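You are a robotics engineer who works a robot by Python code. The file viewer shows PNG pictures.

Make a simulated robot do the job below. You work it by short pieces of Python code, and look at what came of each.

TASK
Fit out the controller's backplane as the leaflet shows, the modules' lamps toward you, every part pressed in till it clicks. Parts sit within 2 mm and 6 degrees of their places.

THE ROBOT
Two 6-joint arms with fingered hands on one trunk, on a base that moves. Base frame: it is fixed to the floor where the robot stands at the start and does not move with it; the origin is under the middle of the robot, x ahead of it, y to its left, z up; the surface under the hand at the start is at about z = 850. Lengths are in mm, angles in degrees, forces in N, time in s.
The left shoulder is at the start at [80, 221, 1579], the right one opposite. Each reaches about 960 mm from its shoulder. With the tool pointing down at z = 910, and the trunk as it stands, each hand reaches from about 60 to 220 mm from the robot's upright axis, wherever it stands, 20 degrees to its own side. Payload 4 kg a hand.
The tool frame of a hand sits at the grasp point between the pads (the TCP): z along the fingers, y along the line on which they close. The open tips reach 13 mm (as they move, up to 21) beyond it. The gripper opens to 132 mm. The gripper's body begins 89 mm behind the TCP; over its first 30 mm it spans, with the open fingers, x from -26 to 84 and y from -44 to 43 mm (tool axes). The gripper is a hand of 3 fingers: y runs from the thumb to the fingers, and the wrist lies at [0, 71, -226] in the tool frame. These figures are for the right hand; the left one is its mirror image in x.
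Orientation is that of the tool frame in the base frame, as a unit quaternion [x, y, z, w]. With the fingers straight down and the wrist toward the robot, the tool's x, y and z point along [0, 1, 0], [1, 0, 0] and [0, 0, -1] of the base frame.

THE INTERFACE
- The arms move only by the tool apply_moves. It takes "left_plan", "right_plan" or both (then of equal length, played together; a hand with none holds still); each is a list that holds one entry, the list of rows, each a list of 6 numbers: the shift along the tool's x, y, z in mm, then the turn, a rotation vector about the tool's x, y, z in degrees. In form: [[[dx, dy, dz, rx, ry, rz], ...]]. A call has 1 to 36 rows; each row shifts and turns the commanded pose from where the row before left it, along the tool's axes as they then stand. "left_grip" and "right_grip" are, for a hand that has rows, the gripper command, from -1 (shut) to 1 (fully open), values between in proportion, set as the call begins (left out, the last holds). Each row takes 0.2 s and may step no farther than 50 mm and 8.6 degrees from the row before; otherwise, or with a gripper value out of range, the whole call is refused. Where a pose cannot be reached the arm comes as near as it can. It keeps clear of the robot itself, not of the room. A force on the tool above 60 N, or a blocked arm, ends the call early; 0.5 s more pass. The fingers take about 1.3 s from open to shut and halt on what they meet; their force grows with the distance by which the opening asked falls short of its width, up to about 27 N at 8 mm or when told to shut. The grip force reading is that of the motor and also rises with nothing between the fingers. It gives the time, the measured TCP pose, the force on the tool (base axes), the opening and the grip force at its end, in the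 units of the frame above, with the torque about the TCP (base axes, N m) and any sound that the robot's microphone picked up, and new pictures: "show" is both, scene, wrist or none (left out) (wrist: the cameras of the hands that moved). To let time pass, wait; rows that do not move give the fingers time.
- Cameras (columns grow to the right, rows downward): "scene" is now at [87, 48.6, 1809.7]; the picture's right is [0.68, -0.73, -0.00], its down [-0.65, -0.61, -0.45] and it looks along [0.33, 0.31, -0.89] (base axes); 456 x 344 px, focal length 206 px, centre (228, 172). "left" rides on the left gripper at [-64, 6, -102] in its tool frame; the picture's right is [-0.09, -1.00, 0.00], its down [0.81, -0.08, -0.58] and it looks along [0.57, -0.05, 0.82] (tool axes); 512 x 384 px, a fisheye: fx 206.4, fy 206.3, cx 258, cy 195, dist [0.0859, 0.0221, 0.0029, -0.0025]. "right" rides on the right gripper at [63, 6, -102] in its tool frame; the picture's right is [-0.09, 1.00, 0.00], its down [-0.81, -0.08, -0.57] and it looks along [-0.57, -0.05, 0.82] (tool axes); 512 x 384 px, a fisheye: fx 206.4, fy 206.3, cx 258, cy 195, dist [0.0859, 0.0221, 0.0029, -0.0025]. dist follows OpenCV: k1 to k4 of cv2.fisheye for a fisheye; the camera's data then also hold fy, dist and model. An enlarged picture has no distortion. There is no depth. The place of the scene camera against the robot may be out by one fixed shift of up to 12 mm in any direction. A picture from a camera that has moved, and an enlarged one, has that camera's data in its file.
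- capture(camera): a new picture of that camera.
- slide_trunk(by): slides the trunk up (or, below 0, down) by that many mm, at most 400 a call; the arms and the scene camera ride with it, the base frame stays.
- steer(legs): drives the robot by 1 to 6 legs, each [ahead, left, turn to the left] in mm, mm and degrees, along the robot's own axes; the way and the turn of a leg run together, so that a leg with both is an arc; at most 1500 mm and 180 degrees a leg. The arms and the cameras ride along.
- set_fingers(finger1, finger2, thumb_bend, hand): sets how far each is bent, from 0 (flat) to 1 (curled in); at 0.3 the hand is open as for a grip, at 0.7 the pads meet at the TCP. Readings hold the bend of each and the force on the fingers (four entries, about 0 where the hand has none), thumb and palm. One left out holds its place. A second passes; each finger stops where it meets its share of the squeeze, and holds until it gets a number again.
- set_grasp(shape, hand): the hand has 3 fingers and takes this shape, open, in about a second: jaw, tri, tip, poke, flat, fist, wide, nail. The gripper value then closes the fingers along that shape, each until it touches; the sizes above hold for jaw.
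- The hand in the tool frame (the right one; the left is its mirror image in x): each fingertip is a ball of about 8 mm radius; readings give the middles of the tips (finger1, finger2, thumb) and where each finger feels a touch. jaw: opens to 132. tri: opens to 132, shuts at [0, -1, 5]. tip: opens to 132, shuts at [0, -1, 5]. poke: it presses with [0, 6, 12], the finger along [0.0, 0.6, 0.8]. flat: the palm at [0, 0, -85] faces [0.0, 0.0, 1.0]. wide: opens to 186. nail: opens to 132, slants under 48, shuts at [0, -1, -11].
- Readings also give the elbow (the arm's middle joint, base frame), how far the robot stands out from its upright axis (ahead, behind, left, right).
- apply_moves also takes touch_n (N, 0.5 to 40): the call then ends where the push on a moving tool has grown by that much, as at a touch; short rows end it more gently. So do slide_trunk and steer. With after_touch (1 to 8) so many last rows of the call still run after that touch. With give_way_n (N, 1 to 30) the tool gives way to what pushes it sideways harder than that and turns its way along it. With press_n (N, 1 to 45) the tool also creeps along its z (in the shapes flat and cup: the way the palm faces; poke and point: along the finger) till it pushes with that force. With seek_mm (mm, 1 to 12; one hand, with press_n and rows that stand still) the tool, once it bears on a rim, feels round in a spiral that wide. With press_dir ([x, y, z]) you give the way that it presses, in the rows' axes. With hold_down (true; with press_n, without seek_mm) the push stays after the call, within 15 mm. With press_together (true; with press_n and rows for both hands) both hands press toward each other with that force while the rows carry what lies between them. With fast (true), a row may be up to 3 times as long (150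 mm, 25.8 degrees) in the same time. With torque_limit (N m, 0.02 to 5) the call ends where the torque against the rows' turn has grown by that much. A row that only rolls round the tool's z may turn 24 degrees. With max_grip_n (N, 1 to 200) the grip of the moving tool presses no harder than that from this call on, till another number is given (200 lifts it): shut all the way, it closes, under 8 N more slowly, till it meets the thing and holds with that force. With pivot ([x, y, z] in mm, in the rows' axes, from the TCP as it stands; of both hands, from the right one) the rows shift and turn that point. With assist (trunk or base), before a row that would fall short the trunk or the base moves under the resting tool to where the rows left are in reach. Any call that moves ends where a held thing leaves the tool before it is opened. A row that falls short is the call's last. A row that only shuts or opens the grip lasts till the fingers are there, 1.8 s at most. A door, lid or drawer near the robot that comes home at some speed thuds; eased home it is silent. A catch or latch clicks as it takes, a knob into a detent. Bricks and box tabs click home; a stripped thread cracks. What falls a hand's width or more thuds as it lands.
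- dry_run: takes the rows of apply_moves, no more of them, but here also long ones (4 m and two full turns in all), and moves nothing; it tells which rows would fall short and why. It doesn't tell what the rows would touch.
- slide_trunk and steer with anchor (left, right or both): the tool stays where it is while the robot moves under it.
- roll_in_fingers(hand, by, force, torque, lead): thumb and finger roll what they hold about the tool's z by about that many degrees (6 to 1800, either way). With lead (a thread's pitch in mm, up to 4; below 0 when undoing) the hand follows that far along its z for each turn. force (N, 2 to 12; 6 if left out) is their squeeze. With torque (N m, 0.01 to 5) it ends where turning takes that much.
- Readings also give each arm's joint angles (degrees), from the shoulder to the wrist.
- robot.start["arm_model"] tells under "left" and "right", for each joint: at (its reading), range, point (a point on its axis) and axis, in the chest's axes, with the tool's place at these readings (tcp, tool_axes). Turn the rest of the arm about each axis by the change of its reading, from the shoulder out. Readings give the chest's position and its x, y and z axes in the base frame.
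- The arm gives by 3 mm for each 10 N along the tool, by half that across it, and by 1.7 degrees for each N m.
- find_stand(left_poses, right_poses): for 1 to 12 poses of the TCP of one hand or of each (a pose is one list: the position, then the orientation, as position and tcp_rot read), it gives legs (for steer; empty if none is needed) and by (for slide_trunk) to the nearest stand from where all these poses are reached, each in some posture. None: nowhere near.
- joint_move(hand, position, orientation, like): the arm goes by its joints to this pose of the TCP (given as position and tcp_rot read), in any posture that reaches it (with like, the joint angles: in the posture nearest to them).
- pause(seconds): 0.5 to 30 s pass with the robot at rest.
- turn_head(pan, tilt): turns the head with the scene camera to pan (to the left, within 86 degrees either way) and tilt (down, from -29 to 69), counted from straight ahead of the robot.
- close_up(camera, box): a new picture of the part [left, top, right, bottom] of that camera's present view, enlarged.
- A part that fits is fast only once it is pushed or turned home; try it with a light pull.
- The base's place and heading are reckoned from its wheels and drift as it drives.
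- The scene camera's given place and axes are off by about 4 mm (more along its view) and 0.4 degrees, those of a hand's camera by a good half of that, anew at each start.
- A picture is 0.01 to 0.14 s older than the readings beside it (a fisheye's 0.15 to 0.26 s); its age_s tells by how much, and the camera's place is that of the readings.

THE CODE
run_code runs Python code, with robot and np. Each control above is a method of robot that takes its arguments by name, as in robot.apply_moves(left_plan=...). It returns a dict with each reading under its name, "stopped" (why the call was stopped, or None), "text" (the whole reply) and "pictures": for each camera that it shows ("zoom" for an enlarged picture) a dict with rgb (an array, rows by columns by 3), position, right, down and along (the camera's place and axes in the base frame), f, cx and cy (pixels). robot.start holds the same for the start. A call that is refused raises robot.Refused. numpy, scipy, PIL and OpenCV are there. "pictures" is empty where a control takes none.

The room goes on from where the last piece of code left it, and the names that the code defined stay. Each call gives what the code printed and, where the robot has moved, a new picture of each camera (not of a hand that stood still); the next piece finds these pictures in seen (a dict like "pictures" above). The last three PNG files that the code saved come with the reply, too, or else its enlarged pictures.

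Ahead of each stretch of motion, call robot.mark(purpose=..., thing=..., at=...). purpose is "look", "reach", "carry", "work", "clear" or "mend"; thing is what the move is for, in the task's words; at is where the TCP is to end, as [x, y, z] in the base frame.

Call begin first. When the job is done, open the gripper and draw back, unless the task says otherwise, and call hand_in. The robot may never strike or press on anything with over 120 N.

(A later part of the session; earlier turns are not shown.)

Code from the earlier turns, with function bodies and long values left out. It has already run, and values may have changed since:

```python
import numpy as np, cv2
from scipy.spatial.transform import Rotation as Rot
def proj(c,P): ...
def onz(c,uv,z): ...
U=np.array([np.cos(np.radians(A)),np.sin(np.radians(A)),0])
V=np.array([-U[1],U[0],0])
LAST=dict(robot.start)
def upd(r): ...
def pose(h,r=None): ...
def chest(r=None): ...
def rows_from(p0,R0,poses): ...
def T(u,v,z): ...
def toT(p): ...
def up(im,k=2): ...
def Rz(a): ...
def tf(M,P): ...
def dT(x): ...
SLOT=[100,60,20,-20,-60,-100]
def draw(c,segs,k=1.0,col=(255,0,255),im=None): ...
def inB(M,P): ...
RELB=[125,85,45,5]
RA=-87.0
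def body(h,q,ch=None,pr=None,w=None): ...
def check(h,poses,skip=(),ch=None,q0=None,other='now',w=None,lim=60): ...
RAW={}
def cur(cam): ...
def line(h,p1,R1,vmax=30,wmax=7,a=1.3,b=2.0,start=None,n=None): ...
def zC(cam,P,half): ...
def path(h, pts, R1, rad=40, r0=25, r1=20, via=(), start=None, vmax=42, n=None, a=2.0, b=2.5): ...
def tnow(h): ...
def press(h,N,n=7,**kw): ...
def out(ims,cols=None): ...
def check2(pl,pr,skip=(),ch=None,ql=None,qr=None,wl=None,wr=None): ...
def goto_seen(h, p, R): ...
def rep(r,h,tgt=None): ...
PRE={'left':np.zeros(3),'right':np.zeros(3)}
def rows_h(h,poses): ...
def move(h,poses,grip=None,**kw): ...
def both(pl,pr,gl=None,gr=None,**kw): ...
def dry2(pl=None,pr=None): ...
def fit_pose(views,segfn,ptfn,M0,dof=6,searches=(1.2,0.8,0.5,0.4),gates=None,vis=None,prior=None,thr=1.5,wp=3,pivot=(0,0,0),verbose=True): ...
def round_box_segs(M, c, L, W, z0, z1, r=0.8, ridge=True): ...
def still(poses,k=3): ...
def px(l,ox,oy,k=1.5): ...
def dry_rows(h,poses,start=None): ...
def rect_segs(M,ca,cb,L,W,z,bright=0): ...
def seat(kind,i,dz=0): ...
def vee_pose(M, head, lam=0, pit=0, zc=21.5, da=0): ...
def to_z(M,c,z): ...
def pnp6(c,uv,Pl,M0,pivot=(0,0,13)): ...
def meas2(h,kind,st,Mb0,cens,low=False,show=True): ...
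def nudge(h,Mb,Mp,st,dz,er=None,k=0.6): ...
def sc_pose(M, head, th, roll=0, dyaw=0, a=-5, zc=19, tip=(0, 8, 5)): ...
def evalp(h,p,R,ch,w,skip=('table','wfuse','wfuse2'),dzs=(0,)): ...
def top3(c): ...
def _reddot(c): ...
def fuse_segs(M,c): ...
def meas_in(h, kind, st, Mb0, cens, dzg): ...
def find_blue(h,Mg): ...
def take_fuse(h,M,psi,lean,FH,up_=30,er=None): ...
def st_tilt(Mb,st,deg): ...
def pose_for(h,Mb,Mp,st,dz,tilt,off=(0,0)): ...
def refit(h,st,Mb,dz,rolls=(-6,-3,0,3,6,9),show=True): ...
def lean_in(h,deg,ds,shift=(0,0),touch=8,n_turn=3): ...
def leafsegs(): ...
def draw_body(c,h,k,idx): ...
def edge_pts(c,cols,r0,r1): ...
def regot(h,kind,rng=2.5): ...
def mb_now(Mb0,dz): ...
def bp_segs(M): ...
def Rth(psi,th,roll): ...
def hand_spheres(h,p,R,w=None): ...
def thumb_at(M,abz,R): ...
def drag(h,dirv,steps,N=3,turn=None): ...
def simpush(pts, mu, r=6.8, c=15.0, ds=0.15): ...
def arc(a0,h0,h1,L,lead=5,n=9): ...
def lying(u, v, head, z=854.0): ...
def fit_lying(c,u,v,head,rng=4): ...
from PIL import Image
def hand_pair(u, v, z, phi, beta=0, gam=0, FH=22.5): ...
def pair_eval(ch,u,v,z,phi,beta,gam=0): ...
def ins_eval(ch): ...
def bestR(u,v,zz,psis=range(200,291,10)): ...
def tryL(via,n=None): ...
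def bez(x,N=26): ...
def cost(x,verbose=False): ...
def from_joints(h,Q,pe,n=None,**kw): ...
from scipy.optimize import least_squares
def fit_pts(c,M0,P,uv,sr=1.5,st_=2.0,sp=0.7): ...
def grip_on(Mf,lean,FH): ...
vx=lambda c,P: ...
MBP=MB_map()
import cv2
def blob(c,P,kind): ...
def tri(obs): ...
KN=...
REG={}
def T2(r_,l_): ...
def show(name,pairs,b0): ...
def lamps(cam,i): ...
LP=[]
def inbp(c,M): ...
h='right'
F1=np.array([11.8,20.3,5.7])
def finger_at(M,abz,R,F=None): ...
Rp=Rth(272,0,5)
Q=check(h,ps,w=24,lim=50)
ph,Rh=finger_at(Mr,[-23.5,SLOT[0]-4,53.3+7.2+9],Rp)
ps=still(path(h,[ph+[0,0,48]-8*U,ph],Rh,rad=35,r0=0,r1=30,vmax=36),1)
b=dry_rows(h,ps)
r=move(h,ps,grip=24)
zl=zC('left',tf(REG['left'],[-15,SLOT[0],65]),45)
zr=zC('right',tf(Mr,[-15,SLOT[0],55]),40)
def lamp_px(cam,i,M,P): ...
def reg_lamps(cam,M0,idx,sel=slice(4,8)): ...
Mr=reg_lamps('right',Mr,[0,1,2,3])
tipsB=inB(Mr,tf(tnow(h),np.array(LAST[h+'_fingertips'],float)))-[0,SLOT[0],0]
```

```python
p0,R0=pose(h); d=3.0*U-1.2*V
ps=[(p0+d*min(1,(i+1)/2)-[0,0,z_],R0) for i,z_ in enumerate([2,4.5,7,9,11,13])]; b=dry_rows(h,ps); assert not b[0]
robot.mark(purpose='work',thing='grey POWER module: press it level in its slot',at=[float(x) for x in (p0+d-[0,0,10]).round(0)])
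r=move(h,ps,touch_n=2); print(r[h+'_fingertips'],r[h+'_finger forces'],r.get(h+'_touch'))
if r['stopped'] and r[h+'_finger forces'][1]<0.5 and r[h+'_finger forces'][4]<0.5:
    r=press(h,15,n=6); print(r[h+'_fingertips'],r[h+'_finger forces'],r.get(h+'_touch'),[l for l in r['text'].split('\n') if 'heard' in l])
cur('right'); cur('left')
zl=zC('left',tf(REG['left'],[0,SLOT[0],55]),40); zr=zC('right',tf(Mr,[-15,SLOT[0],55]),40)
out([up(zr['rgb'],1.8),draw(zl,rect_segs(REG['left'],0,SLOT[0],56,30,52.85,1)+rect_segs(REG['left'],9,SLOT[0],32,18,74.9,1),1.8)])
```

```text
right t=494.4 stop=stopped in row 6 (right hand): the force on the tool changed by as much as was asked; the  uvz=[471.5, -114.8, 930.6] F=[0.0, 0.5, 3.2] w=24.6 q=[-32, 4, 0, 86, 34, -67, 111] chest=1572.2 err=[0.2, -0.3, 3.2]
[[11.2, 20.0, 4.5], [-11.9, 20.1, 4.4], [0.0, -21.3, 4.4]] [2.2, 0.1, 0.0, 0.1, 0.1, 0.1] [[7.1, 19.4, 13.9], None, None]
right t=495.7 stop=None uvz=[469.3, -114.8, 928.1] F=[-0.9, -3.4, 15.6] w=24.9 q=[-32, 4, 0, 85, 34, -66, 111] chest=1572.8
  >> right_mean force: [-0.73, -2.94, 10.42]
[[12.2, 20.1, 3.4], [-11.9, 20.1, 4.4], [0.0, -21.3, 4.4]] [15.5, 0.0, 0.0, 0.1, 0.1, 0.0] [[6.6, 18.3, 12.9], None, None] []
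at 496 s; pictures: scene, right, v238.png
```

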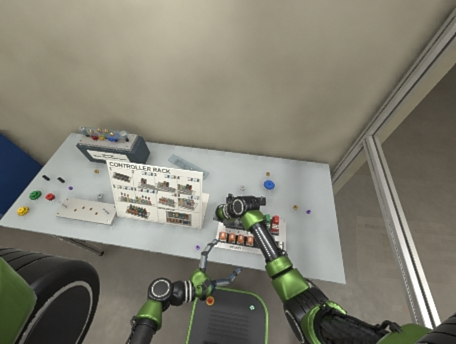

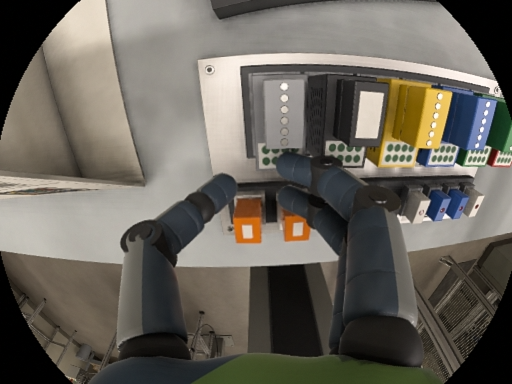

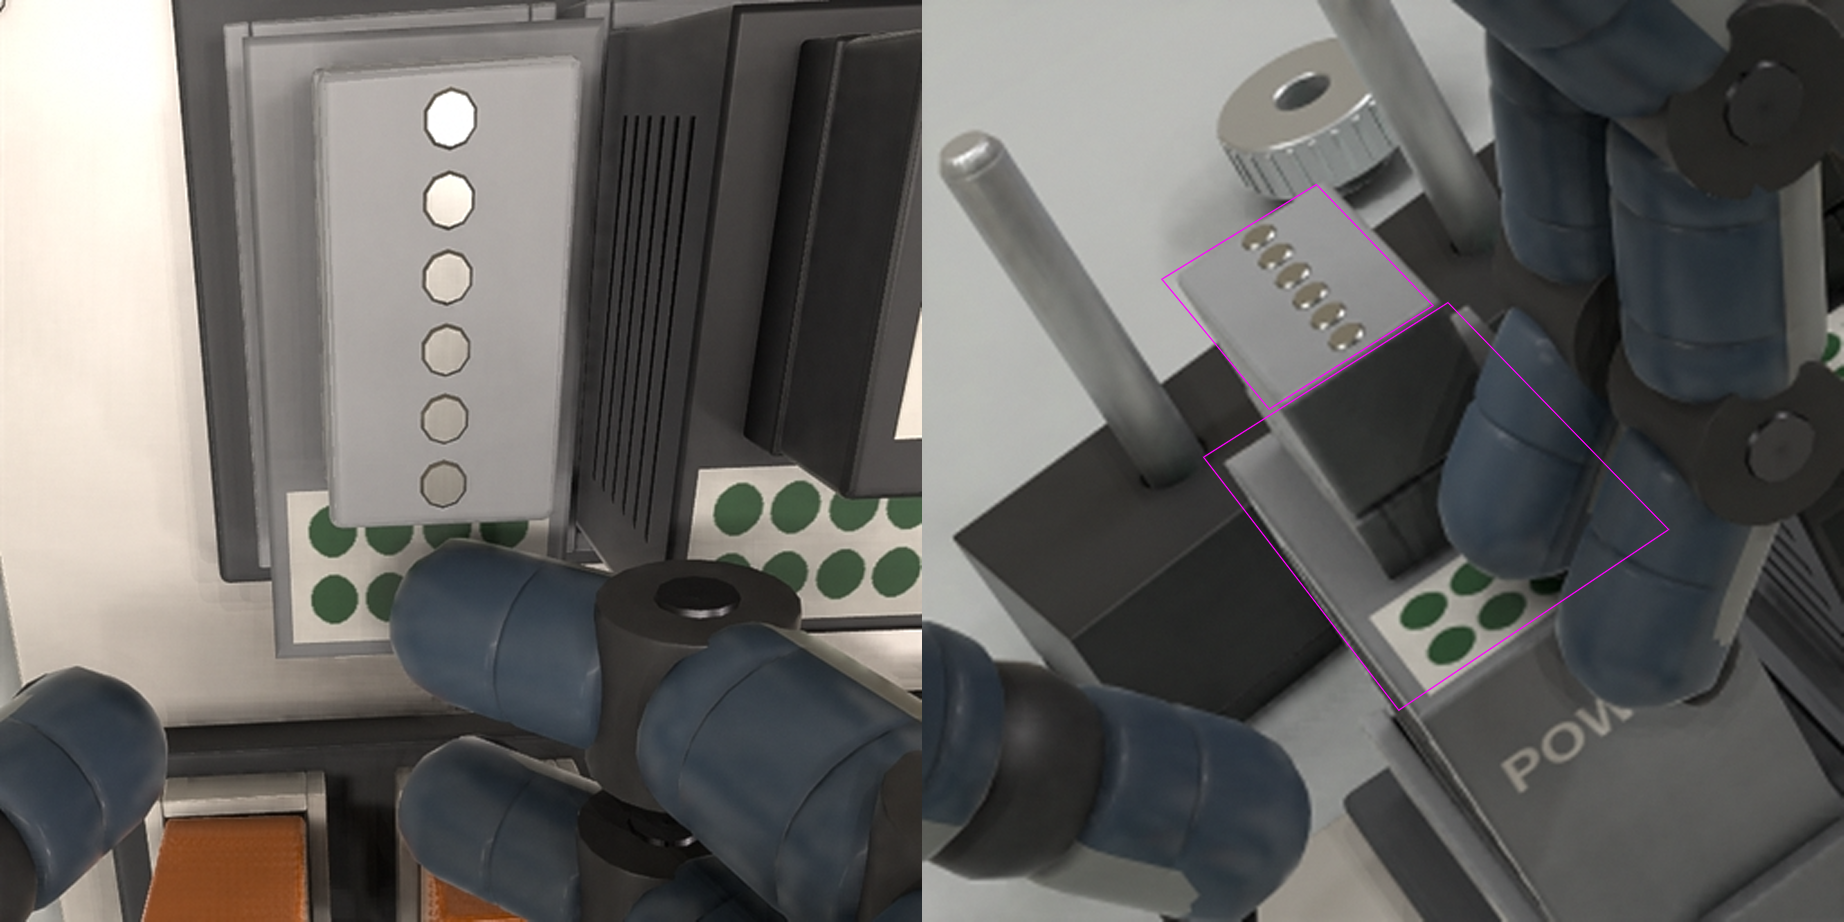

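```python
Mr=reg_lamps('right',Mr,[2,3],slice(4,8))
def screws(Mr,zr,zl,ur,ul):
    P=np.array([tri([(zr,px([a],0,0,1.8)[0],Mr),(zl,px([b],922,0,1.8)[0],REG['left'])]) for a,b in zip(ur,ul)])-[9,SLOT[0],0]; print(P.round(1).tolist(),P.mean(0).round(2))
screws(Mr,zr,zl,[(450,118),(448,200),(447,277),(446,350),(444,418),(443,483)],[(1258,238),(1275,256),(1293,275),(1310,295),(1327,315),(1346,336)])
# left camera alone, on the known top height
cb_=inbp(zl,REG['left']); print((onz(cb_,px([(1258,238),(1275,256),(1293,275),(1310,295),(1327,315),(1346,336)],922,0,1.8),76.0)-[9,SLOT[0],0]).mean(0).round(2))
F=np.array(LAST['right_force']); print(F@U,F@V)
```

```text
right [-3.2 -1.2 -2.7  0.   0.   0. ] 0.3
[[13.8, 0.2, 74.2], [8.5, 0.3, 74.4], [3.3, 0.3, 74.5], [-1.9, 0.3, 74.6], [-7.0, 0.5, 74.7], [-12.2, 0.5, 74.7]] [ 0.7  0.3 74.5]
[-1.6 -0.8 76. ]
-2.734775267042672 -2.211561493328115
at 496 s; pictures: 1465_zoom.png, 1466_zoom.png
```

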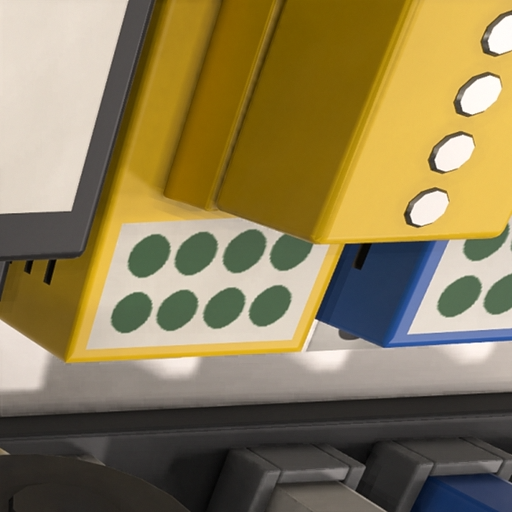

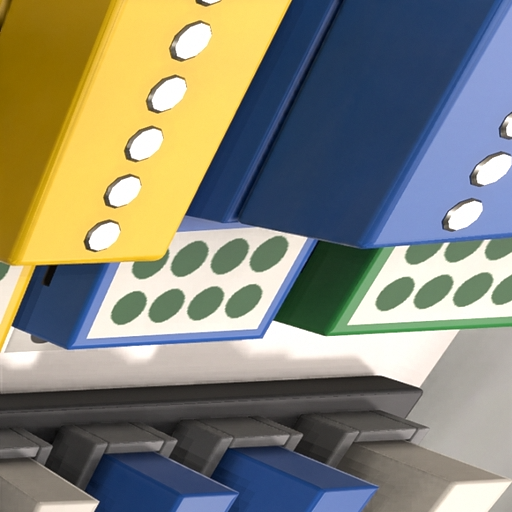

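```python
def reg_known(cam,M0,keys):
    ob=[]
    for (k,i) in keys:
        Pb=seat(k,i)[:3,3]+[0,0,26.3 if k=='f' else 36]+KN[(k,i)]; c=zC(cam,tf(M0,Pb),22); ob.append((c,blob(c,tf(M0,Pb),'dot' if k=='f' else 'lab'),Pb))
    def f(x):
        M=M0@dT([-87,0,9,0,0,0])@dT(x)@dT([87,0,-9,0,0,0])
        return np.r_[np.concatenate([proj(c,tf(M,P[None]))[0]-uv for c,uv,P in ob]),x[3:]*[3,6,3]]
    s=least_squares(f,np.zeros(6),loss='soft_l1',f_scale=3); print(cam,s.x.round(2),np.abs(s.fun).round(1).max()); return M0@dT([-87,0,9,0,0,0])@dT(s.x)@dT([87,0,-9,0,0,0])
REG['left']=reg_known('left',REG['left'],list(KN))
screws(Mr,zr,zl,[(450,118),(448,200),(447,277),(446,350),(444,418),(443,483)],[(1258,238),(1275,256),(1293,275),(1310,295),(1327,315),(1346,336)])
out([draw(zl,rect_segs(REG['left'],0,SLOT[0],56,30,52.4,1)+rect_segs(REG['left'],9,SLOT[0],32,18,75.2,1),1.8)])
```

```text
left [-0.3 -2.7 -1.4 -0.7  0.1 -0.6] 250.3
[[13.9, 1.8, 76.6], [8.7, 1.8, 76.7], [3.6, 1.8, 76.7], [-1.5, 1.8, 76.7], [-6.5, 1.9, 76.8], [-11.6, 1.9, 76.7]] [ 1.1  1.8 76.7]
at 496 s; pictures: v239.png
```

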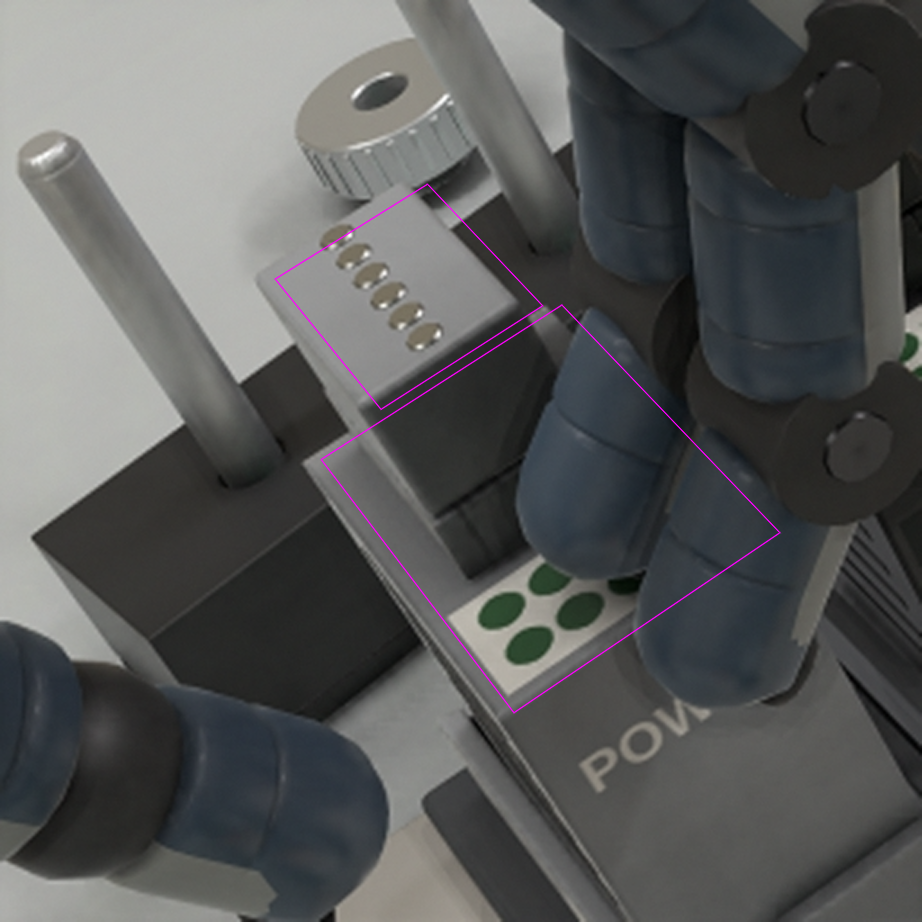

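```python
def reg_all(cam,M0,keys,idx):
    ob=[]
    for (k,i) in keys:
        Pb=seat(k,i)[:3,3]+[0,0,26.3 if k=='f' else 36]+KN[(k,i)]
        try: c=zC(cam,tf(M0,Pb),22); ob.append((c,blob(c,tf(M0,Pb),'dot' if k=='f' else 'lab'),Pb,(k,i)))
        except ValueError: pass
    for i in idx:
        P=LP[i]+[0,SLOT[i],0]
        try: c,uv=lamp_px(cam,i,M0,P); ob+=[(c,u,p,('m',i)) for u,p in zip(uv,P)]
        except ValueError: pass
    pv=np.array([-50,40,40,0,0,0.]); mk=lambda x:M0@dT(pv)@dT(x)@dT(-pv)
    res=lambda x,ob:np.array([proj(c,tf(mk(x),P[None]))[0]-uv for c,uv,P,_ in ob])
    for thr,fs in ((25,4),(6,2),(2.5,1),(1.5,1)):
        s=least_squares(lambda x:np.r_[res(x,ob).ravel(),x[3:]*1.5],np.zeros(6),loss='cauchy',f_scale=fs); e=np.linalg.norm(res(s.x,ob),axis=1); ob=[o for o,ee in zip(ob,e) if ee<thr]
    from collections import Counter
    print(cam,s.x.round(2),'kept',dict(Counter(o[3] for o in ob))); return mk(s.x)
REG['left']=reg_all('left',REG['left'],list(KN),[1,2,3,4,5]); Mr=reg_all('right',Mr,[('r',0),('r',1),('f',0),('f',1),('f',2),('f',3)],[1,2,3,4])
screws(Mr,zr,zl,[(450,118),(448,200),(447,277),(446,350),(444,418),(443,483)],[(1258,238),(1275,256),(1293,275),(1310,295),(1327,315),(1346,336)])
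print(tri([(zr,px([(334,599)],0,0,1.8)[0],Mr),(zl,px([(1451,645)],922,0,1.8)[0],REG['left'])])-[0,SLOT[0],0],'was',LP[0][4],'flat',LP[2][4])
Image.fromarray(zl['rgb']).save('z.png')
```

```text
left [-1.9  0.4  2.   0.7 -0.1  0.7] kept {('f', 0): 1, ('f', 1): 1, ('f', 2): 1, ('f', 3): 1, ('r', 0): 1, ('r', 1): 1, ('m', 1): 4, ('m', 2): 8, ('m', 3): 8, ('m', 4): 8, ('m', 5): 8}
right [ 0.7  1.4  1.7  0.6  0.  -0.2] kept {('r', 0): 1, ('f', 1): 1, ('f', 2): 1, ('f', 3): 1, ('m', 1): 4, ('m', 2): 7, ('m', 3): 7, ('m', 4): 5}
[[12.9, 1.3, 75.7], [7.9, 1.3, 75.8], [2.9, 1.3, 75.8], [-2.2, 1.3, 75.8], [-7.1, 1.4, 75.9], [-12.2, 1.4, 75.8]] [ 0.4  1.3 75.8]
[-21.2   9.7  52. ] was [-19.9   9.8  53.2] flat [-21.3   8.7  52. ]
at 496 s; pictures: z.png
```

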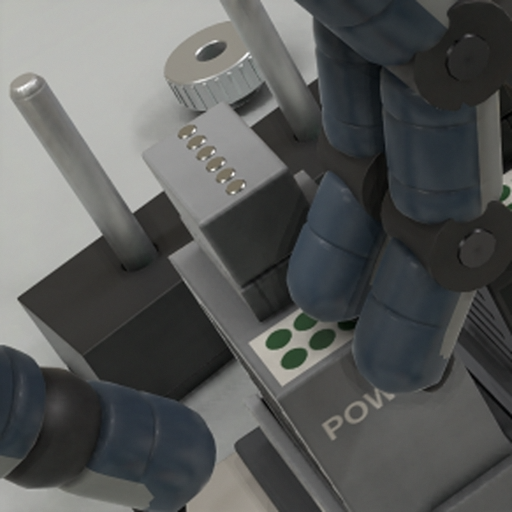

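```python
p0,R0=pose(h); d=-1.3*V-0.3*U
r=upd(robot.apply_moves(right_plan=[rows_from(p0,R0,[(p0+d*0.6,R0),(p0+d,R0)])+[[0.]*6]*2],press_n=15,press_dir=[float(x) for x in R0.T@np.array([0,0,-1.])])); rep(r,h)
F=np.array(LAST['right_force']); print(F@U,F@V)
cur('right'); cur('left')
REG['left']=reg_all('left',REG['left'],list(KN),[1,2,3,4,5]); Mr=reg_all('right',Mr,[('r',0),('r',1),('f',0),('f',1),('f',2),('f',3)],[1,2,3,4])
def grey(Mr,Ml,guess=(0.4,1.0)):
    ob=[]
    P=np.array([[9+guess[0]+a,SLOT[0]+guess[1],75.8] for a in (12.5,7.5,2.5,-2.5,-7.5,-12.5)])
    vs=[inbp(zC(cam,tf(M,[9,SLOT[0],66]),25),M) for cam,M in (('right',Mr),('left',Ml))]
    segf=lambda M,c_:round_box_segs(M,c_,32,18,0,23,0.6,ridge=False); M0=seat('p',0)@dT([guess[0],guess[1],0.2,0,0,0])
    M=fit_pose(vs,segf,None,M0,6,(1.2,0.8,0.5),vis=lambda M,c_,P:P[:,2]>68,thr=1.0,pivot=(0,0,22),prior=[0,0,0,0.3,0.3,0.05])
    E=np.linalg.inv(seat('p',0))@M; print('grey plug top',(tf(E,[0,0,23])-[0,0,23]).round(1),'deg',Rot.from_matrix(E[:3,:3]).as_rotvec(degrees=True).round(1))
    out([draw(v,rect_segs(np.eye(4),9,SLOT[0],32,18,75.0,1),1.6) for v in vs])
grey(Mr,REG['left'])
```

```text
right t=496.9 stop=None uvz=[471.7, -116.9, 929.5] F=[-2.3, -2.0, 14.7] w=23.7 q=[-32, 3, 0, 85, 34, -66, 111] chest=1572.7
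  >> right_mean force: [-1.36, -3.75, 15.29]
-3.037272175303456 -0.2549073030091751
left [-0.1  0.1  0.1 -0.  -0.  -0. ] kept {('f', 0): 1, ('f', 1): 1, ('f', 2): 1, ('f', 3): 1, ('r', 0): 1, ('m', 1): 2, ('m', 2): 8, ('m', 3): 8, ('m', 4): 8, ('m', 5): 8}
right [ 1.  -0.9 -0.7  0.   0.1  0.1] kept {('r', 0): 1, ('f', 2): 1, ('f', 3): 1, ('m', 1): 4, ('m', 2): 7, ('m', 3): 7, ('m', 4): 5}
fit [(155, 0), (57, 0)] med 0.027 inl 0.98
grey plug top [0.1 0.9 0.2] deg [-0.5 -1.5 -0.2]
at 497 s; pictures: scene, v240.png
```

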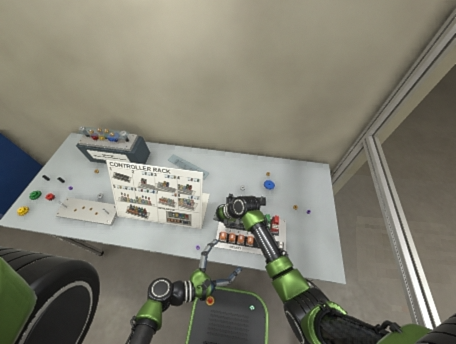

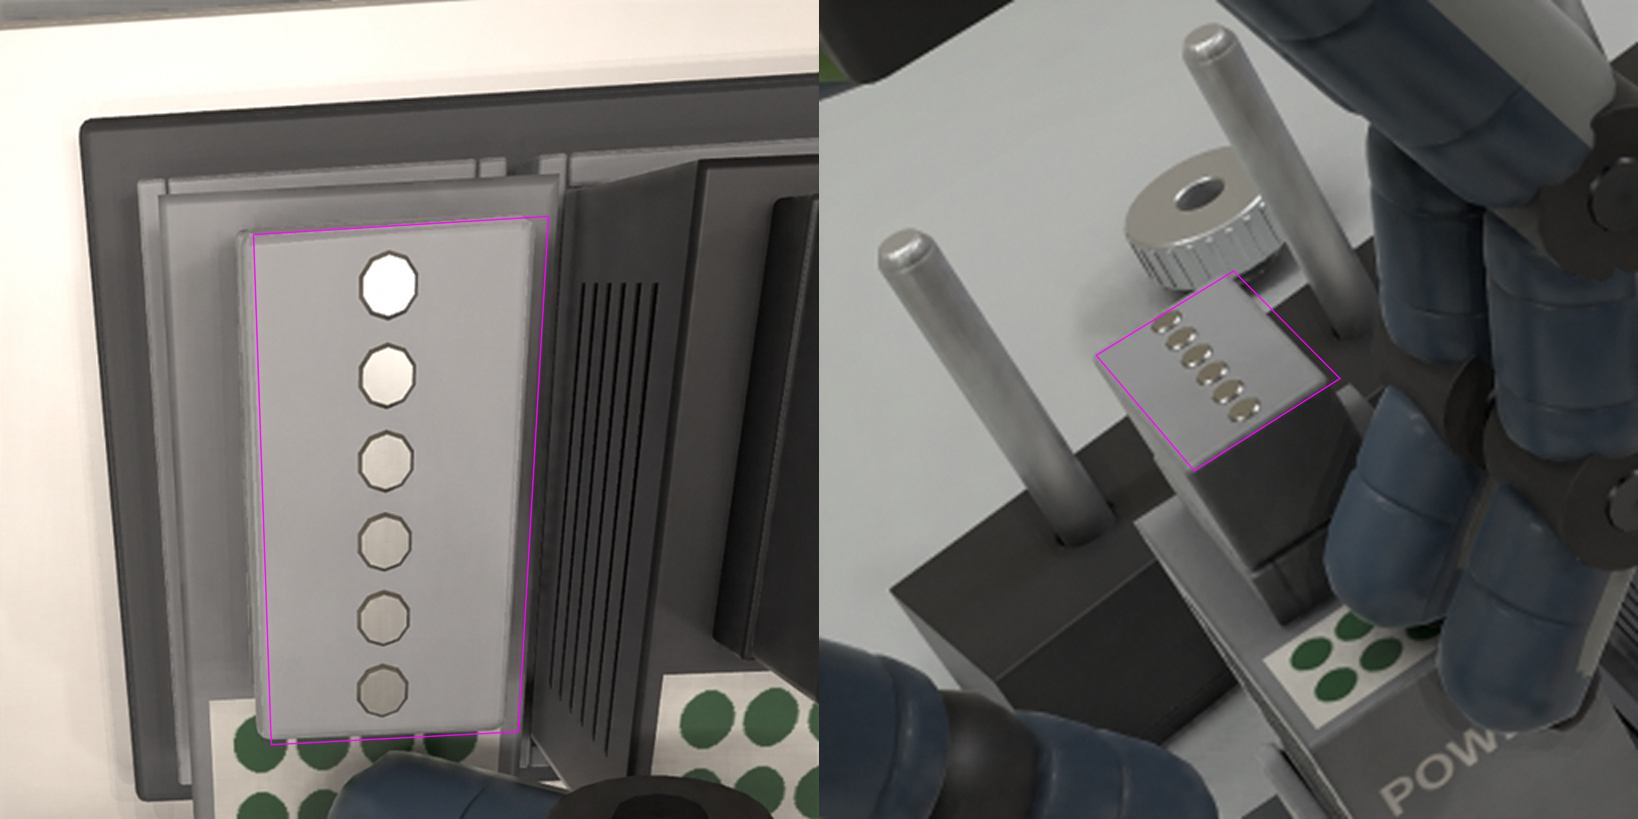

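```python
F1=np.array([11.4,20.0,4.4]); p0,R0=pose(h)
ph,Rh=finger_at(Mr,[RA+1.5,RELB[0]+1.5-6.5,38.2+8.5+6],Rp); print(toT(ph))
s0=(p0+[0,0,3],R0); ps=[s0]+still(path(h,[p0+[0,0,11]-4*U,ph+[0,0,14]+4*U,ph],Rh,rad=10,start=s0,r0=5,r1=5,vmax=24),1)
F=np.array(LAST[h+'_force'],float); PRE[h]=np.array([0.15*F[0],0.15*F[1],0.46*max(F[2],0)])
check(h,ps[1:],w=24,lim=20); b=dry_rows(h,ps); assert not b[0]
robot.mark(purpose='reach',thing='first relay, which leans 3 degrees',at=[float(x) for x in (ph-[0,0,6]).round(0)])
r=move(h,ps); print(r[h+'_fingertips'],r[h+'_finger forces'])
cur('right'); cur('left')
Ml=reg_all('left',REG['left'],[k for k in KN if k[0]=='f'],[1,2,3,4,5]); Mr=reg_all('right',Mr,[('f',0),('f',1),('f',2),('f',3)],[1,2,3,4]); REG['left']=Ml
print('tips vs relay 0',(inB(Mr,tf(tnow(h),np.array(LAST[h+'_fingertips'],float)))-[RA,RELB[0],37.5]).round(1).tolist())
zl=zC('left',tf(Ml,[0,SLOT[0],55]),42); zr=zC('right',tf(Mr,[RA,RELB[0],40]),36)
out([draw(zr,rect_segs(Mr,RA,RELB[0],28,22,37.9,1),1.7),draw(zl,rect_segs(Ml,0,SLOT[0],56,30,52.4,1)+rect_segs(Ml,9,SLOT[0],32,18,75.0,1),1.7)])
```

```text
[406.9 -91.4 923.5]
right rows 7 bad [] end q [-40.0, -2.0, 0.0, 90.0, 32.0, -62.0, 118.0] minmargin 47.5 {'m0': (5, 0), 'mf0': (7, 0), 'm1': (16, 0), 'p1': (17, 0), 'p0': (6, 0), 'r1': (18, 5), 'r0': (4, 5), 'other': (5, 5)}
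right t=498.9 stop=None uvz=[406.1, -90.7, 924.6] F=[0.6, 0.6, -0.1] w=23.7 q=[-40, -2, 0, 91, 32, -62, 118] chest=1571.6 err=[-0.8, 0.7, 1.1]
[[12.0, 19.9, 5.9], [-11.9, 20.1, 4.4], [0.0, -21.3, 4.4]] [0.0, 0.1, 0.1, 0.1, 0.1, 0.1]
left [ 0.8  1.6 -1.   0.1  0.1  0. ] kept {('f', 0): 1, ('f', 1): 1, ('f', 2): 1, ('f', 3): 1, ('m', 1): 6, ('m', 2): 8, ('m', 3): 8, ('m', 4): 8, ('m', 5): 8}
right [-0.4  0.5  0.1  0.2  0.  -0.1] kept {('f', 0): 1, ('f', 1): 1, ('f', 2): 1, ('m', 1): 8, ('m', 2): 8, ('m', 3): 2}
tips vs relay 0 [[2.5, -5.5, 14.2], [-21.4, -6.7, 13.6], [-11.3, 35.2, 14.7]]
at 499 s; pictures: scene, right, v241.png
```

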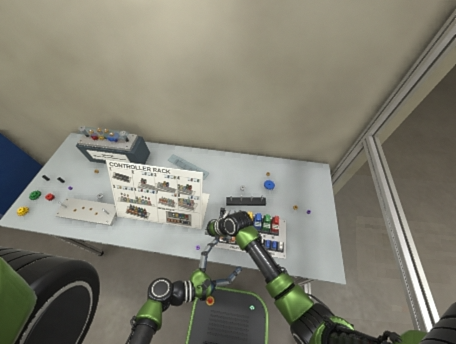

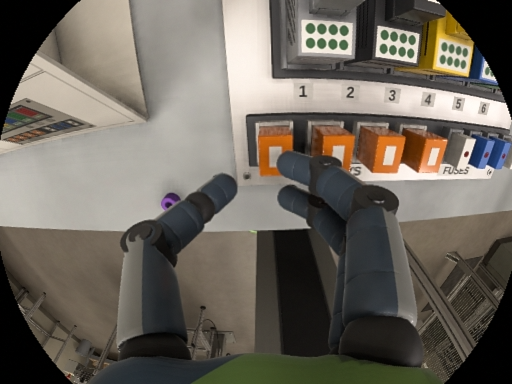

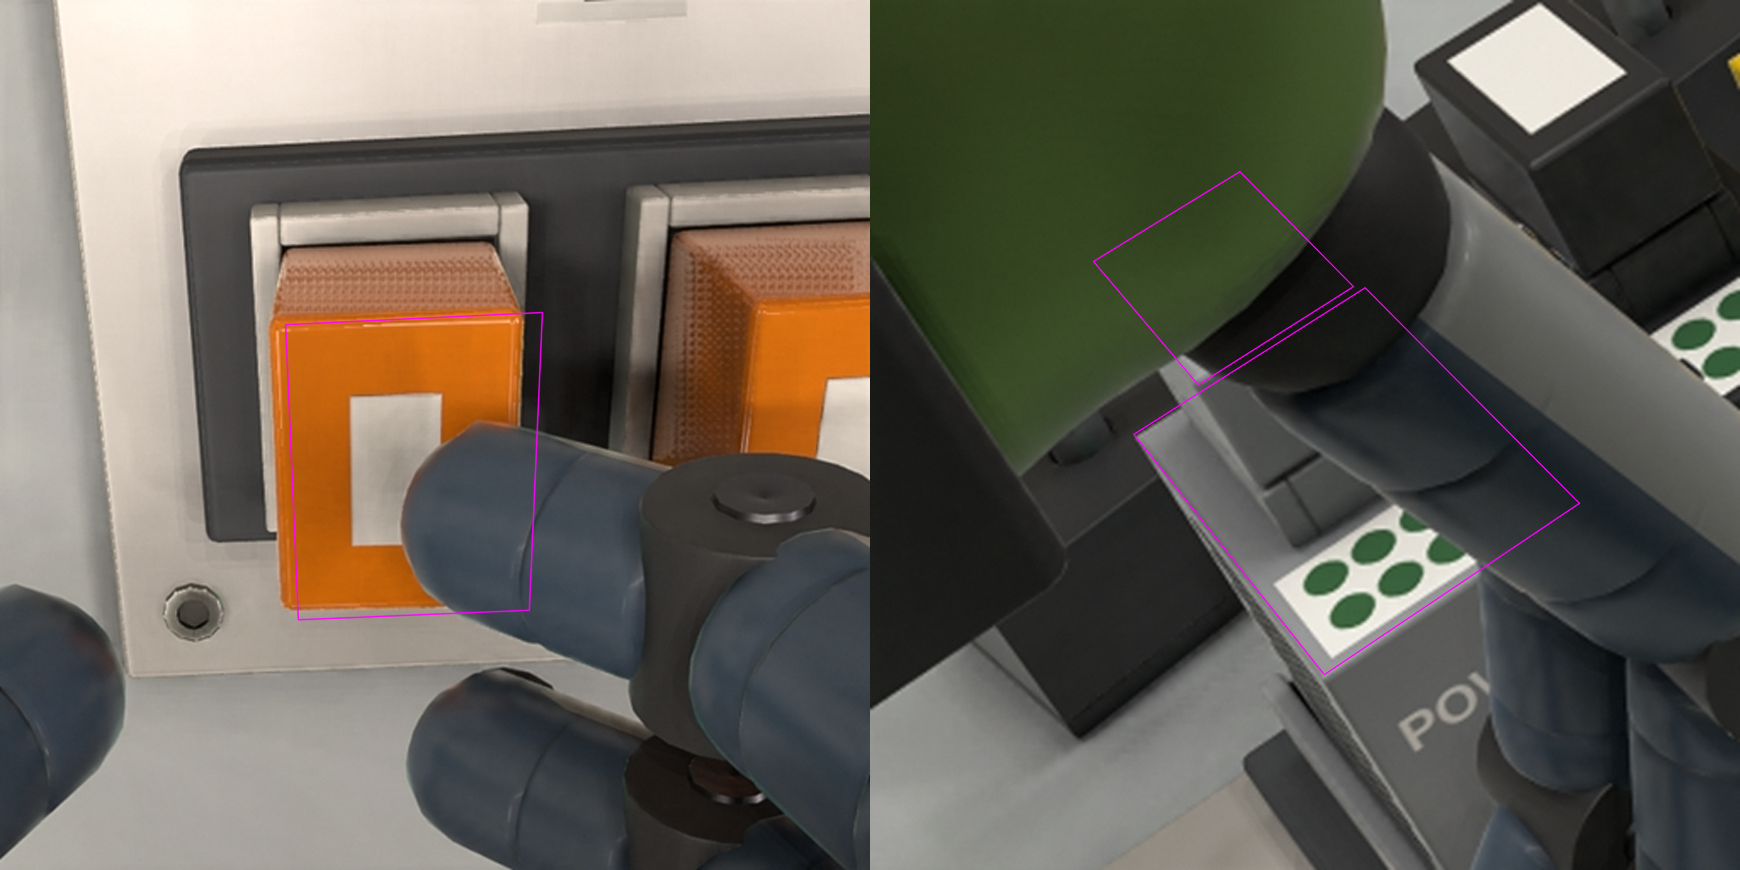

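```python
print(LAST['left_finger forces'],LAST['left_force'])
p0,R0=pose(h); d=-0.8*U-0.5*V
ps=[(p0+d*min(1,(i+1)/2)-[0,0,z_],R0) for i,z_ in enumerate([2,4,6,8,10])]
Q=check(h,ps,w=24,lim=20); b=dry_rows(h,ps); assert not b[0]
SL=body('left',LAST['left_joint angles'],chest(),pose('left'),110); SR=body('right',Q[-1],chest(),ps[-1],24)
dd=np.linalg.norm(SL[:,None,:3]-SR[None,:,:3],axis=2)-SL[:,None,3]-SR[None,:,3]; i,j=np.unravel_index(dd.argmin(),dd.shape); print(dd.min().round(1),toT(SL[i,:3]),SL[i,3],toT(SR[j,:3]),SR[j,3])
Image.fromarray(RAW['left']['rgb']).resize((1024,768),Image.LANCZOS).save('l.png')
```

```text
[0.1, 0.0, 0.1, 0.0, 0.0, 0.1] [-0.9, 0.2, -0.8]
right rows 5 bad [] end q [-40.0, -2.0, 0.0, 88.0, 32.0, -60.0, 117.0] minmargin 53.4 {'plate': (17, 4), 'r1': (14, 4), 'r0': (-4, 4), 'other': (4, 0)}
2.7 [ 345.   -90.4 1054.9] 8.5 [ 368.8 -101.1 1041.9] 18.0
at 499 s; pictures: scene, l.png
```

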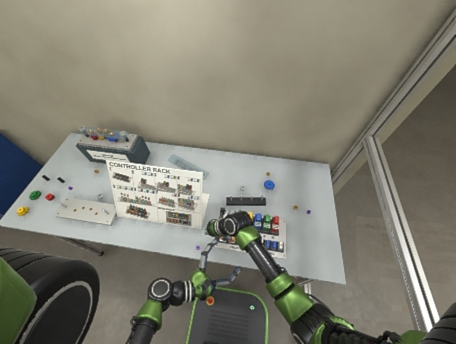

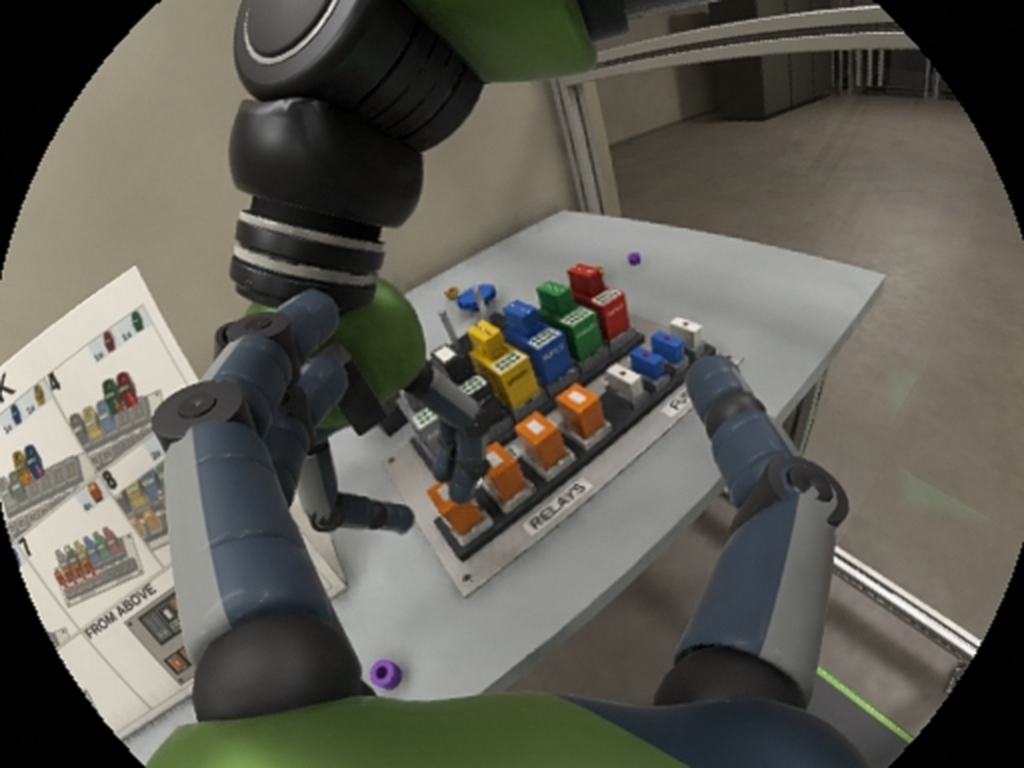

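```python
pL,RL=pose('left'); pl=line('left',pL-22*U+8*V+[0,0,6],Rz(6)@RL,n=3); pl=[pl[0],pl[1],pl[2],pl[2],pl[2],pl[2],pl[2]]; pr=[(p0,R0)]*2+ps
check2(pl,pr,wl=110,wr=24); dry2(pl,pr)
t_=robot.dry_run(left_plan=[rows_h('left',pl)],right_plan=[rows_h('right',pr)])['text']; assert 'every row is in reach' in t_
robot.mark(purpose='work',thing='first relay: press it level in its socket',at=[float(x) for x in (p0+d-[0,0,6]).round(0)])
r=both(pl,pr,touch_n=2); print(r[h+'_finger forces'],r.get(h+'_touch'),r['left_finger forces'])
if r['stopped'] and r[h+'_finger forces'][0]>0.5 and r[h+'_finger forces'][1]<0.5:
    p0,R0=pose(h); d=-1.9*V-0.5*U
    r=upd(robot.apply_moves(right_plan=[[[0.]*6]+rows_from(p0,R0,[(p0+d*0.35,R0),(p0+d*0.7,R0),(p0+d,R0)])+[[0.]*6]*2],press_n=14,press_dir=[float(x) for x in R0.T@np.array([0,0,-1.])])); rep(r,h)
    F=np.array(LAST['right_force']); print(F@U,F@V,r[h+'_finger forces'])
cur('right'); Mr=reg_all('right',Mr,[('f',0),('f',1),('f',2),('f',3)],[1,2,3]); zr=zC('right',tf(Mr,[RA,RELB[0],40]),36)
out([draw(zr,rect_segs(Mr,RA,RELB[0],28,22,37.9,1)+rect_segs(Mr,RA,RELB[0],34.44,28.48,7.6,1),1.7)])
```

```text
left rows 7 bad [] end q [-33.0, -50.0, 0.0, 109.0, 104.0, -34.0, -43.0] minmargin 15.9 {'other': (11, 0)}
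right rows 7 bad [] end q [-40.0, -2.0, 0.0, 88.0, 32.0, -60.0, 117.0] minmargin 53.1 {'plate': (17, 6), 'table': (46, 6), 'm0': (47, 0), 'm1': (57, 6), 'r2': (47, 6), 'r1': (14, 6), 'r0': (-4, 6)}
['every row is in reach']
left t=501.4 stop=stopped in row 7 (right hand): the force on the tool changed by as much as was asked; the  uvz=[282.8, -128.8, 1048.1] F=[0.7, 0.6, -1.1] w=110.5 q=[-44, -50, 0, 109, 117, -26, -51] chest=1571.4 err=[1.4, 0.4, -1.5]
right t=501.4 stop=stopped in row 7 (right hand): the force on the tool changed by as much as was asked; the  uvz=[405.4, -90.8, 916.5] F=[0.0, -1.0, 0.1] w=24.2 q=[-40, -2, 0, 90, 32, -60, 118] chest=1571.4 err=[0.1, 0.4, 1.9]
[0.9, 0.1, 0.0, 0.0, 0.0, 0.0] [[6.8, 19.3, 15.0], None, None] [0.0, 0.1, 0.0, 0.1, 0.0, 0.0]
right t=503.2 stop=None uvz=[404.4, -92.0, 915.2] F=[0.9, -2.9, 15.4] w=24.3 q=[-40, -2, 0, 90, 32, -60, 118] chest=1572.7
  >> right_mean force: [0.88, -3.08, 14.85]
-0.9870786175881786 -2.8715284784762645 [16.0, 0.0, 0.1, 0.1, 0.0, 0.1]
right [-0.2 -0.3  1.1  0.   0.   0. ] kept {('f', 0): 1, ('f', 1): 1, ('f', 2): 1, ('m', 1): 8, ('m', 2): 8}
at 503 s; pictures: scene, right, left, v242.png
```

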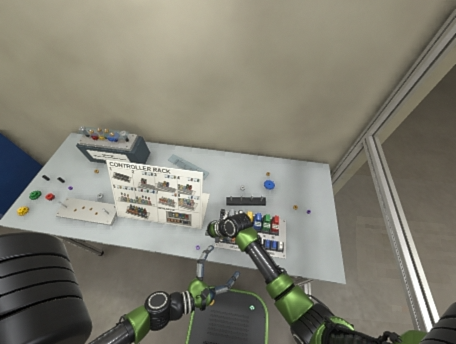

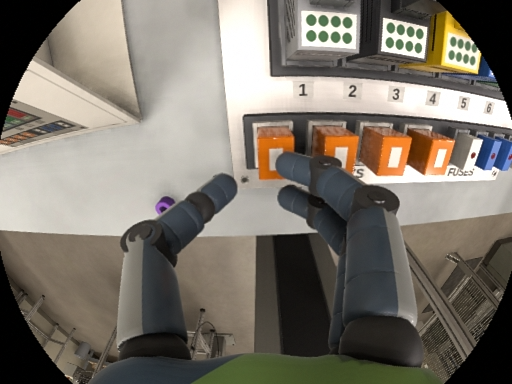

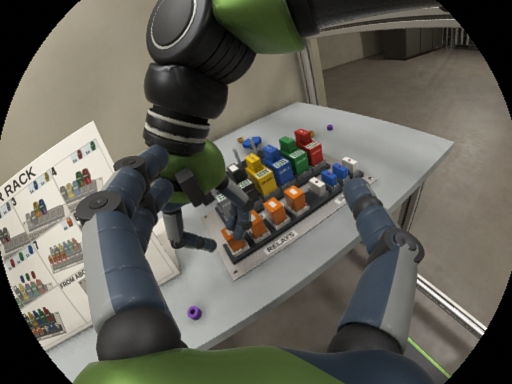

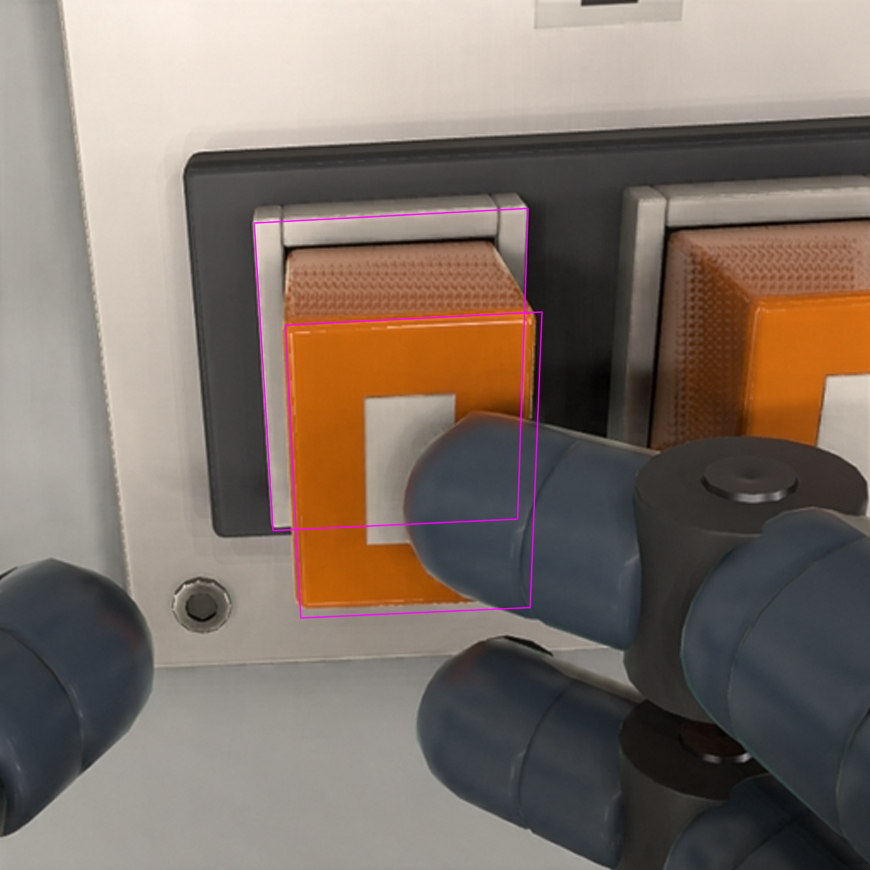

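```python
p0,R0=pose(h); s0=(p0+[0,0,3],R0)
pe=T(445,-330,1085); Re=Rth(262,-3,0)
ps=[s0]+still(path(h,[p0+[0,0,30],T(425,-200,1020),pe],Re,rad=35,start=s0,r0=30,r1=0,vmax=38),1)
Q=check(h,ps[:3],w=24,lim=40); check(h,ps[3:],w=110,lim=60,q0=Q[-1]); print(dry_rows(h,ps)); print([toT(p).round().astype(int).tolist() for p,R in ps])
```

```text
right rows 3 bad [] end q [-37.0, -4.0, 0.0, 98.0, 31.0, -68.0, 119.0] minmargin 47.0 {'plate': (21, 0), 'r1': (16, 0), 'r0': (0, 0), 'other': (31, 1)}
right rows 9 bad [] end q [-2.0, -5.0, 0.0, 121.0, 38.0, -105.0, 114.0] minmargin 10.0 {'r3': (59, 0), 'r2': (59, 0)}
([], '')
[[404, -92, 918], [405, -93, 933], [409, -113, 958], [414, -143, 980], [420, -173, 1001], [425, -204, 1020], [430, -236, 1038], [436, -268, 1054], [441, -301, 1071], [444, -322, 1081], [445, -330, 1085], [445, -330, 1085]]
at 503 s; pictures: scene
```

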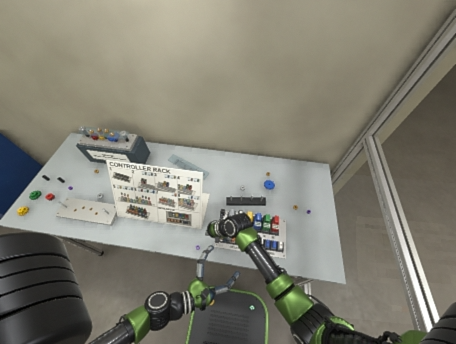

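```python
robot.mark(purpose='clear',thing='the fitted backplane',at=[float(x) for x in pe.round(0)])
F=np.array(LAST[h+'_force'],float); PRE[h]=np.array([0.15*F[0],0.15*F[1],0.46*max(F[2],0)])
r=move(h,ps[:3]); assert not r['stopped']
r=move(h,ps[3:],grip=110); print([l for l in r['text'].split('\n') if 'heard' in l])
cur('right'); cur('left'); cur('scene')
keys=[k for k in KN if k!=('r',0)]
REG['left']=reg_all('left',MBP@dT([3,2,-3,0,0,0]),keys,[1,2,3,4,5]); REG['right']=reg_all('right',MBP@dT([1.8,0,0.8,0,0,0]),keys,[1,2,3,4,5])
for i in range(6):
    (cr,ur,nr),(cl_,ul,nl)=lamps('right',i),lamps('left',i)
    P=np.array([tri([(cr,a,REG['right']),(cl_,b,REG['left'])]) for a,b in zip(ur,ul)])-[-17.75,SLOT[i],52.05]
    print('module',i,nr,nl,'top off',P.mean(0).round(2),'roll',np.degrees(np.polyfit(P[:,1],P[:,2],1)[0]).round(1),'pitch',np.degrees((P[4:,2].mean()-P[:4,2].mean())/(P[:4,0].mean()-P[4:,0].mean())).round(1))
for k,kind,Hh in (('f','dot',26.3),('r','lab',36)):
    for i in range(4):
        Pb=seat(k,i)[:3,3]+[0,0,Hh]; obs=[]
        try:
            for cam in ('left','right'):
                M=REG[cam]; c=zC(cam,tf(M,Pb),20); obs.append((c,blob(c,tf(M,Pb),kind),M))
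            print(k,i,'top off',(tri(obs)-Pb).round(1))
        except ValueError: print(k,i,'no mark found')
grey(REG['right'],REG['left'])
za=zC('right',tf(REG['right'],[-87,RELB[0],30]),30); zb=zC('left',tf(REG['left'],[-87,RELB[0],30]),30)
out([draw(za,rect_segs(REG['right'],RA,RELB[0],28,22,37.9,1),1.3),draw(zb,rect_segs(REG['left'],RA,RELB[0],28,22,37.9,1),1.3)])
zs=zC('scene',tf(MBP,[-40,0,20]),175); Image.fromarray(zs['rgb']).resize((1368,1032),Image.LANCZOS).save('final.png')
```

```text
right t=504.4 stop=None uvz=[406.4, -114.3, 958.1] F=[0.2, -0.4, -0.2] w=24.1 q=[-37, -5, 0, 99, 32, -68, 119] chest=1573.9 err=[-2.2, -0.8, -0.4]
right t=506.4 stop=None uvz=[446.7, -330.9, 1088.4] F=[0.2, 0.1, 0.3] w=110.2 q=[-1, -6, 0, 122, 38, -106, 115] chest=1573.9 err=[1.7, -0.9, 3.4]
[]
left [-1.2 -1.2  0.2  0.2  0.   0.2] kept {('f', 0): 1, ('f', 1): 1, ('f', 2): 1, ('f', 3): 1, ('r', 1): 1, ('r', 2): 1, ('r', 3): 1, ('m', 1): 8, ('m', 2): 8, ('m', 3): 8, ('m', 4): 8, ('m', 5): 8}
right [ 1.6 -2.8 -0.8 -0.1  0.1 -0.1] kept {('f', 0): 1, ('f', 1): 1, ('f', 2): 1, ('f', 3): 1, ('r', 1): 1, ('r', 2): 1, ('r', 3): 1, ('m', 1): 8, ('m', 2): 8, ('m', 3): 8, ('m', 4): 8, ('m', 5): 4}
module 0 8 8 top off [ 0.1  0.3 -0.1] roll -0.1 pitch 0.0
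module 1 8 8 top off [ 0.1  0.6 -0.1] roll -0.2 pitch 0.1
module 2 8 8 top off [ 0.1  0.1 -0. ] roll -0.0 pitch -0.1
module 3 8 8 top off [ 0.1 -0.2  0.1] roll 0.1 pitch 0.1
module 4 8 8 top off [ 0.  -0.1  0. ] roll -0.1 pitch -0.1
module 5 8 8 top off [-0.   0.1  0.1] roll -0.2 pitch 0.1
f 0 top off [-0.1  0.8  0.7]
f 1 top off [ 0.1 -0.4  0.7]
f 2 top off [ 0.  -1.2  0.9]
f 3 top off [ 0.1 -0.5  0.7]
r 0 top off [0.2 0.4 0.4]
r 1 top off [0.1 0.1 0.4]
r 2 top off [0.6 1.2 1. ]
r 3 top off [0.2 0.1 0.5]
fit [(128, 0), (52, 0)] med 0.046 inl 0.94
grey plug top [0.3 0.4 0.3] deg [-1.8 -0.4 -0.5]
at 506 s; pictures: scene, right, v243.png, v244.png, final.png
```

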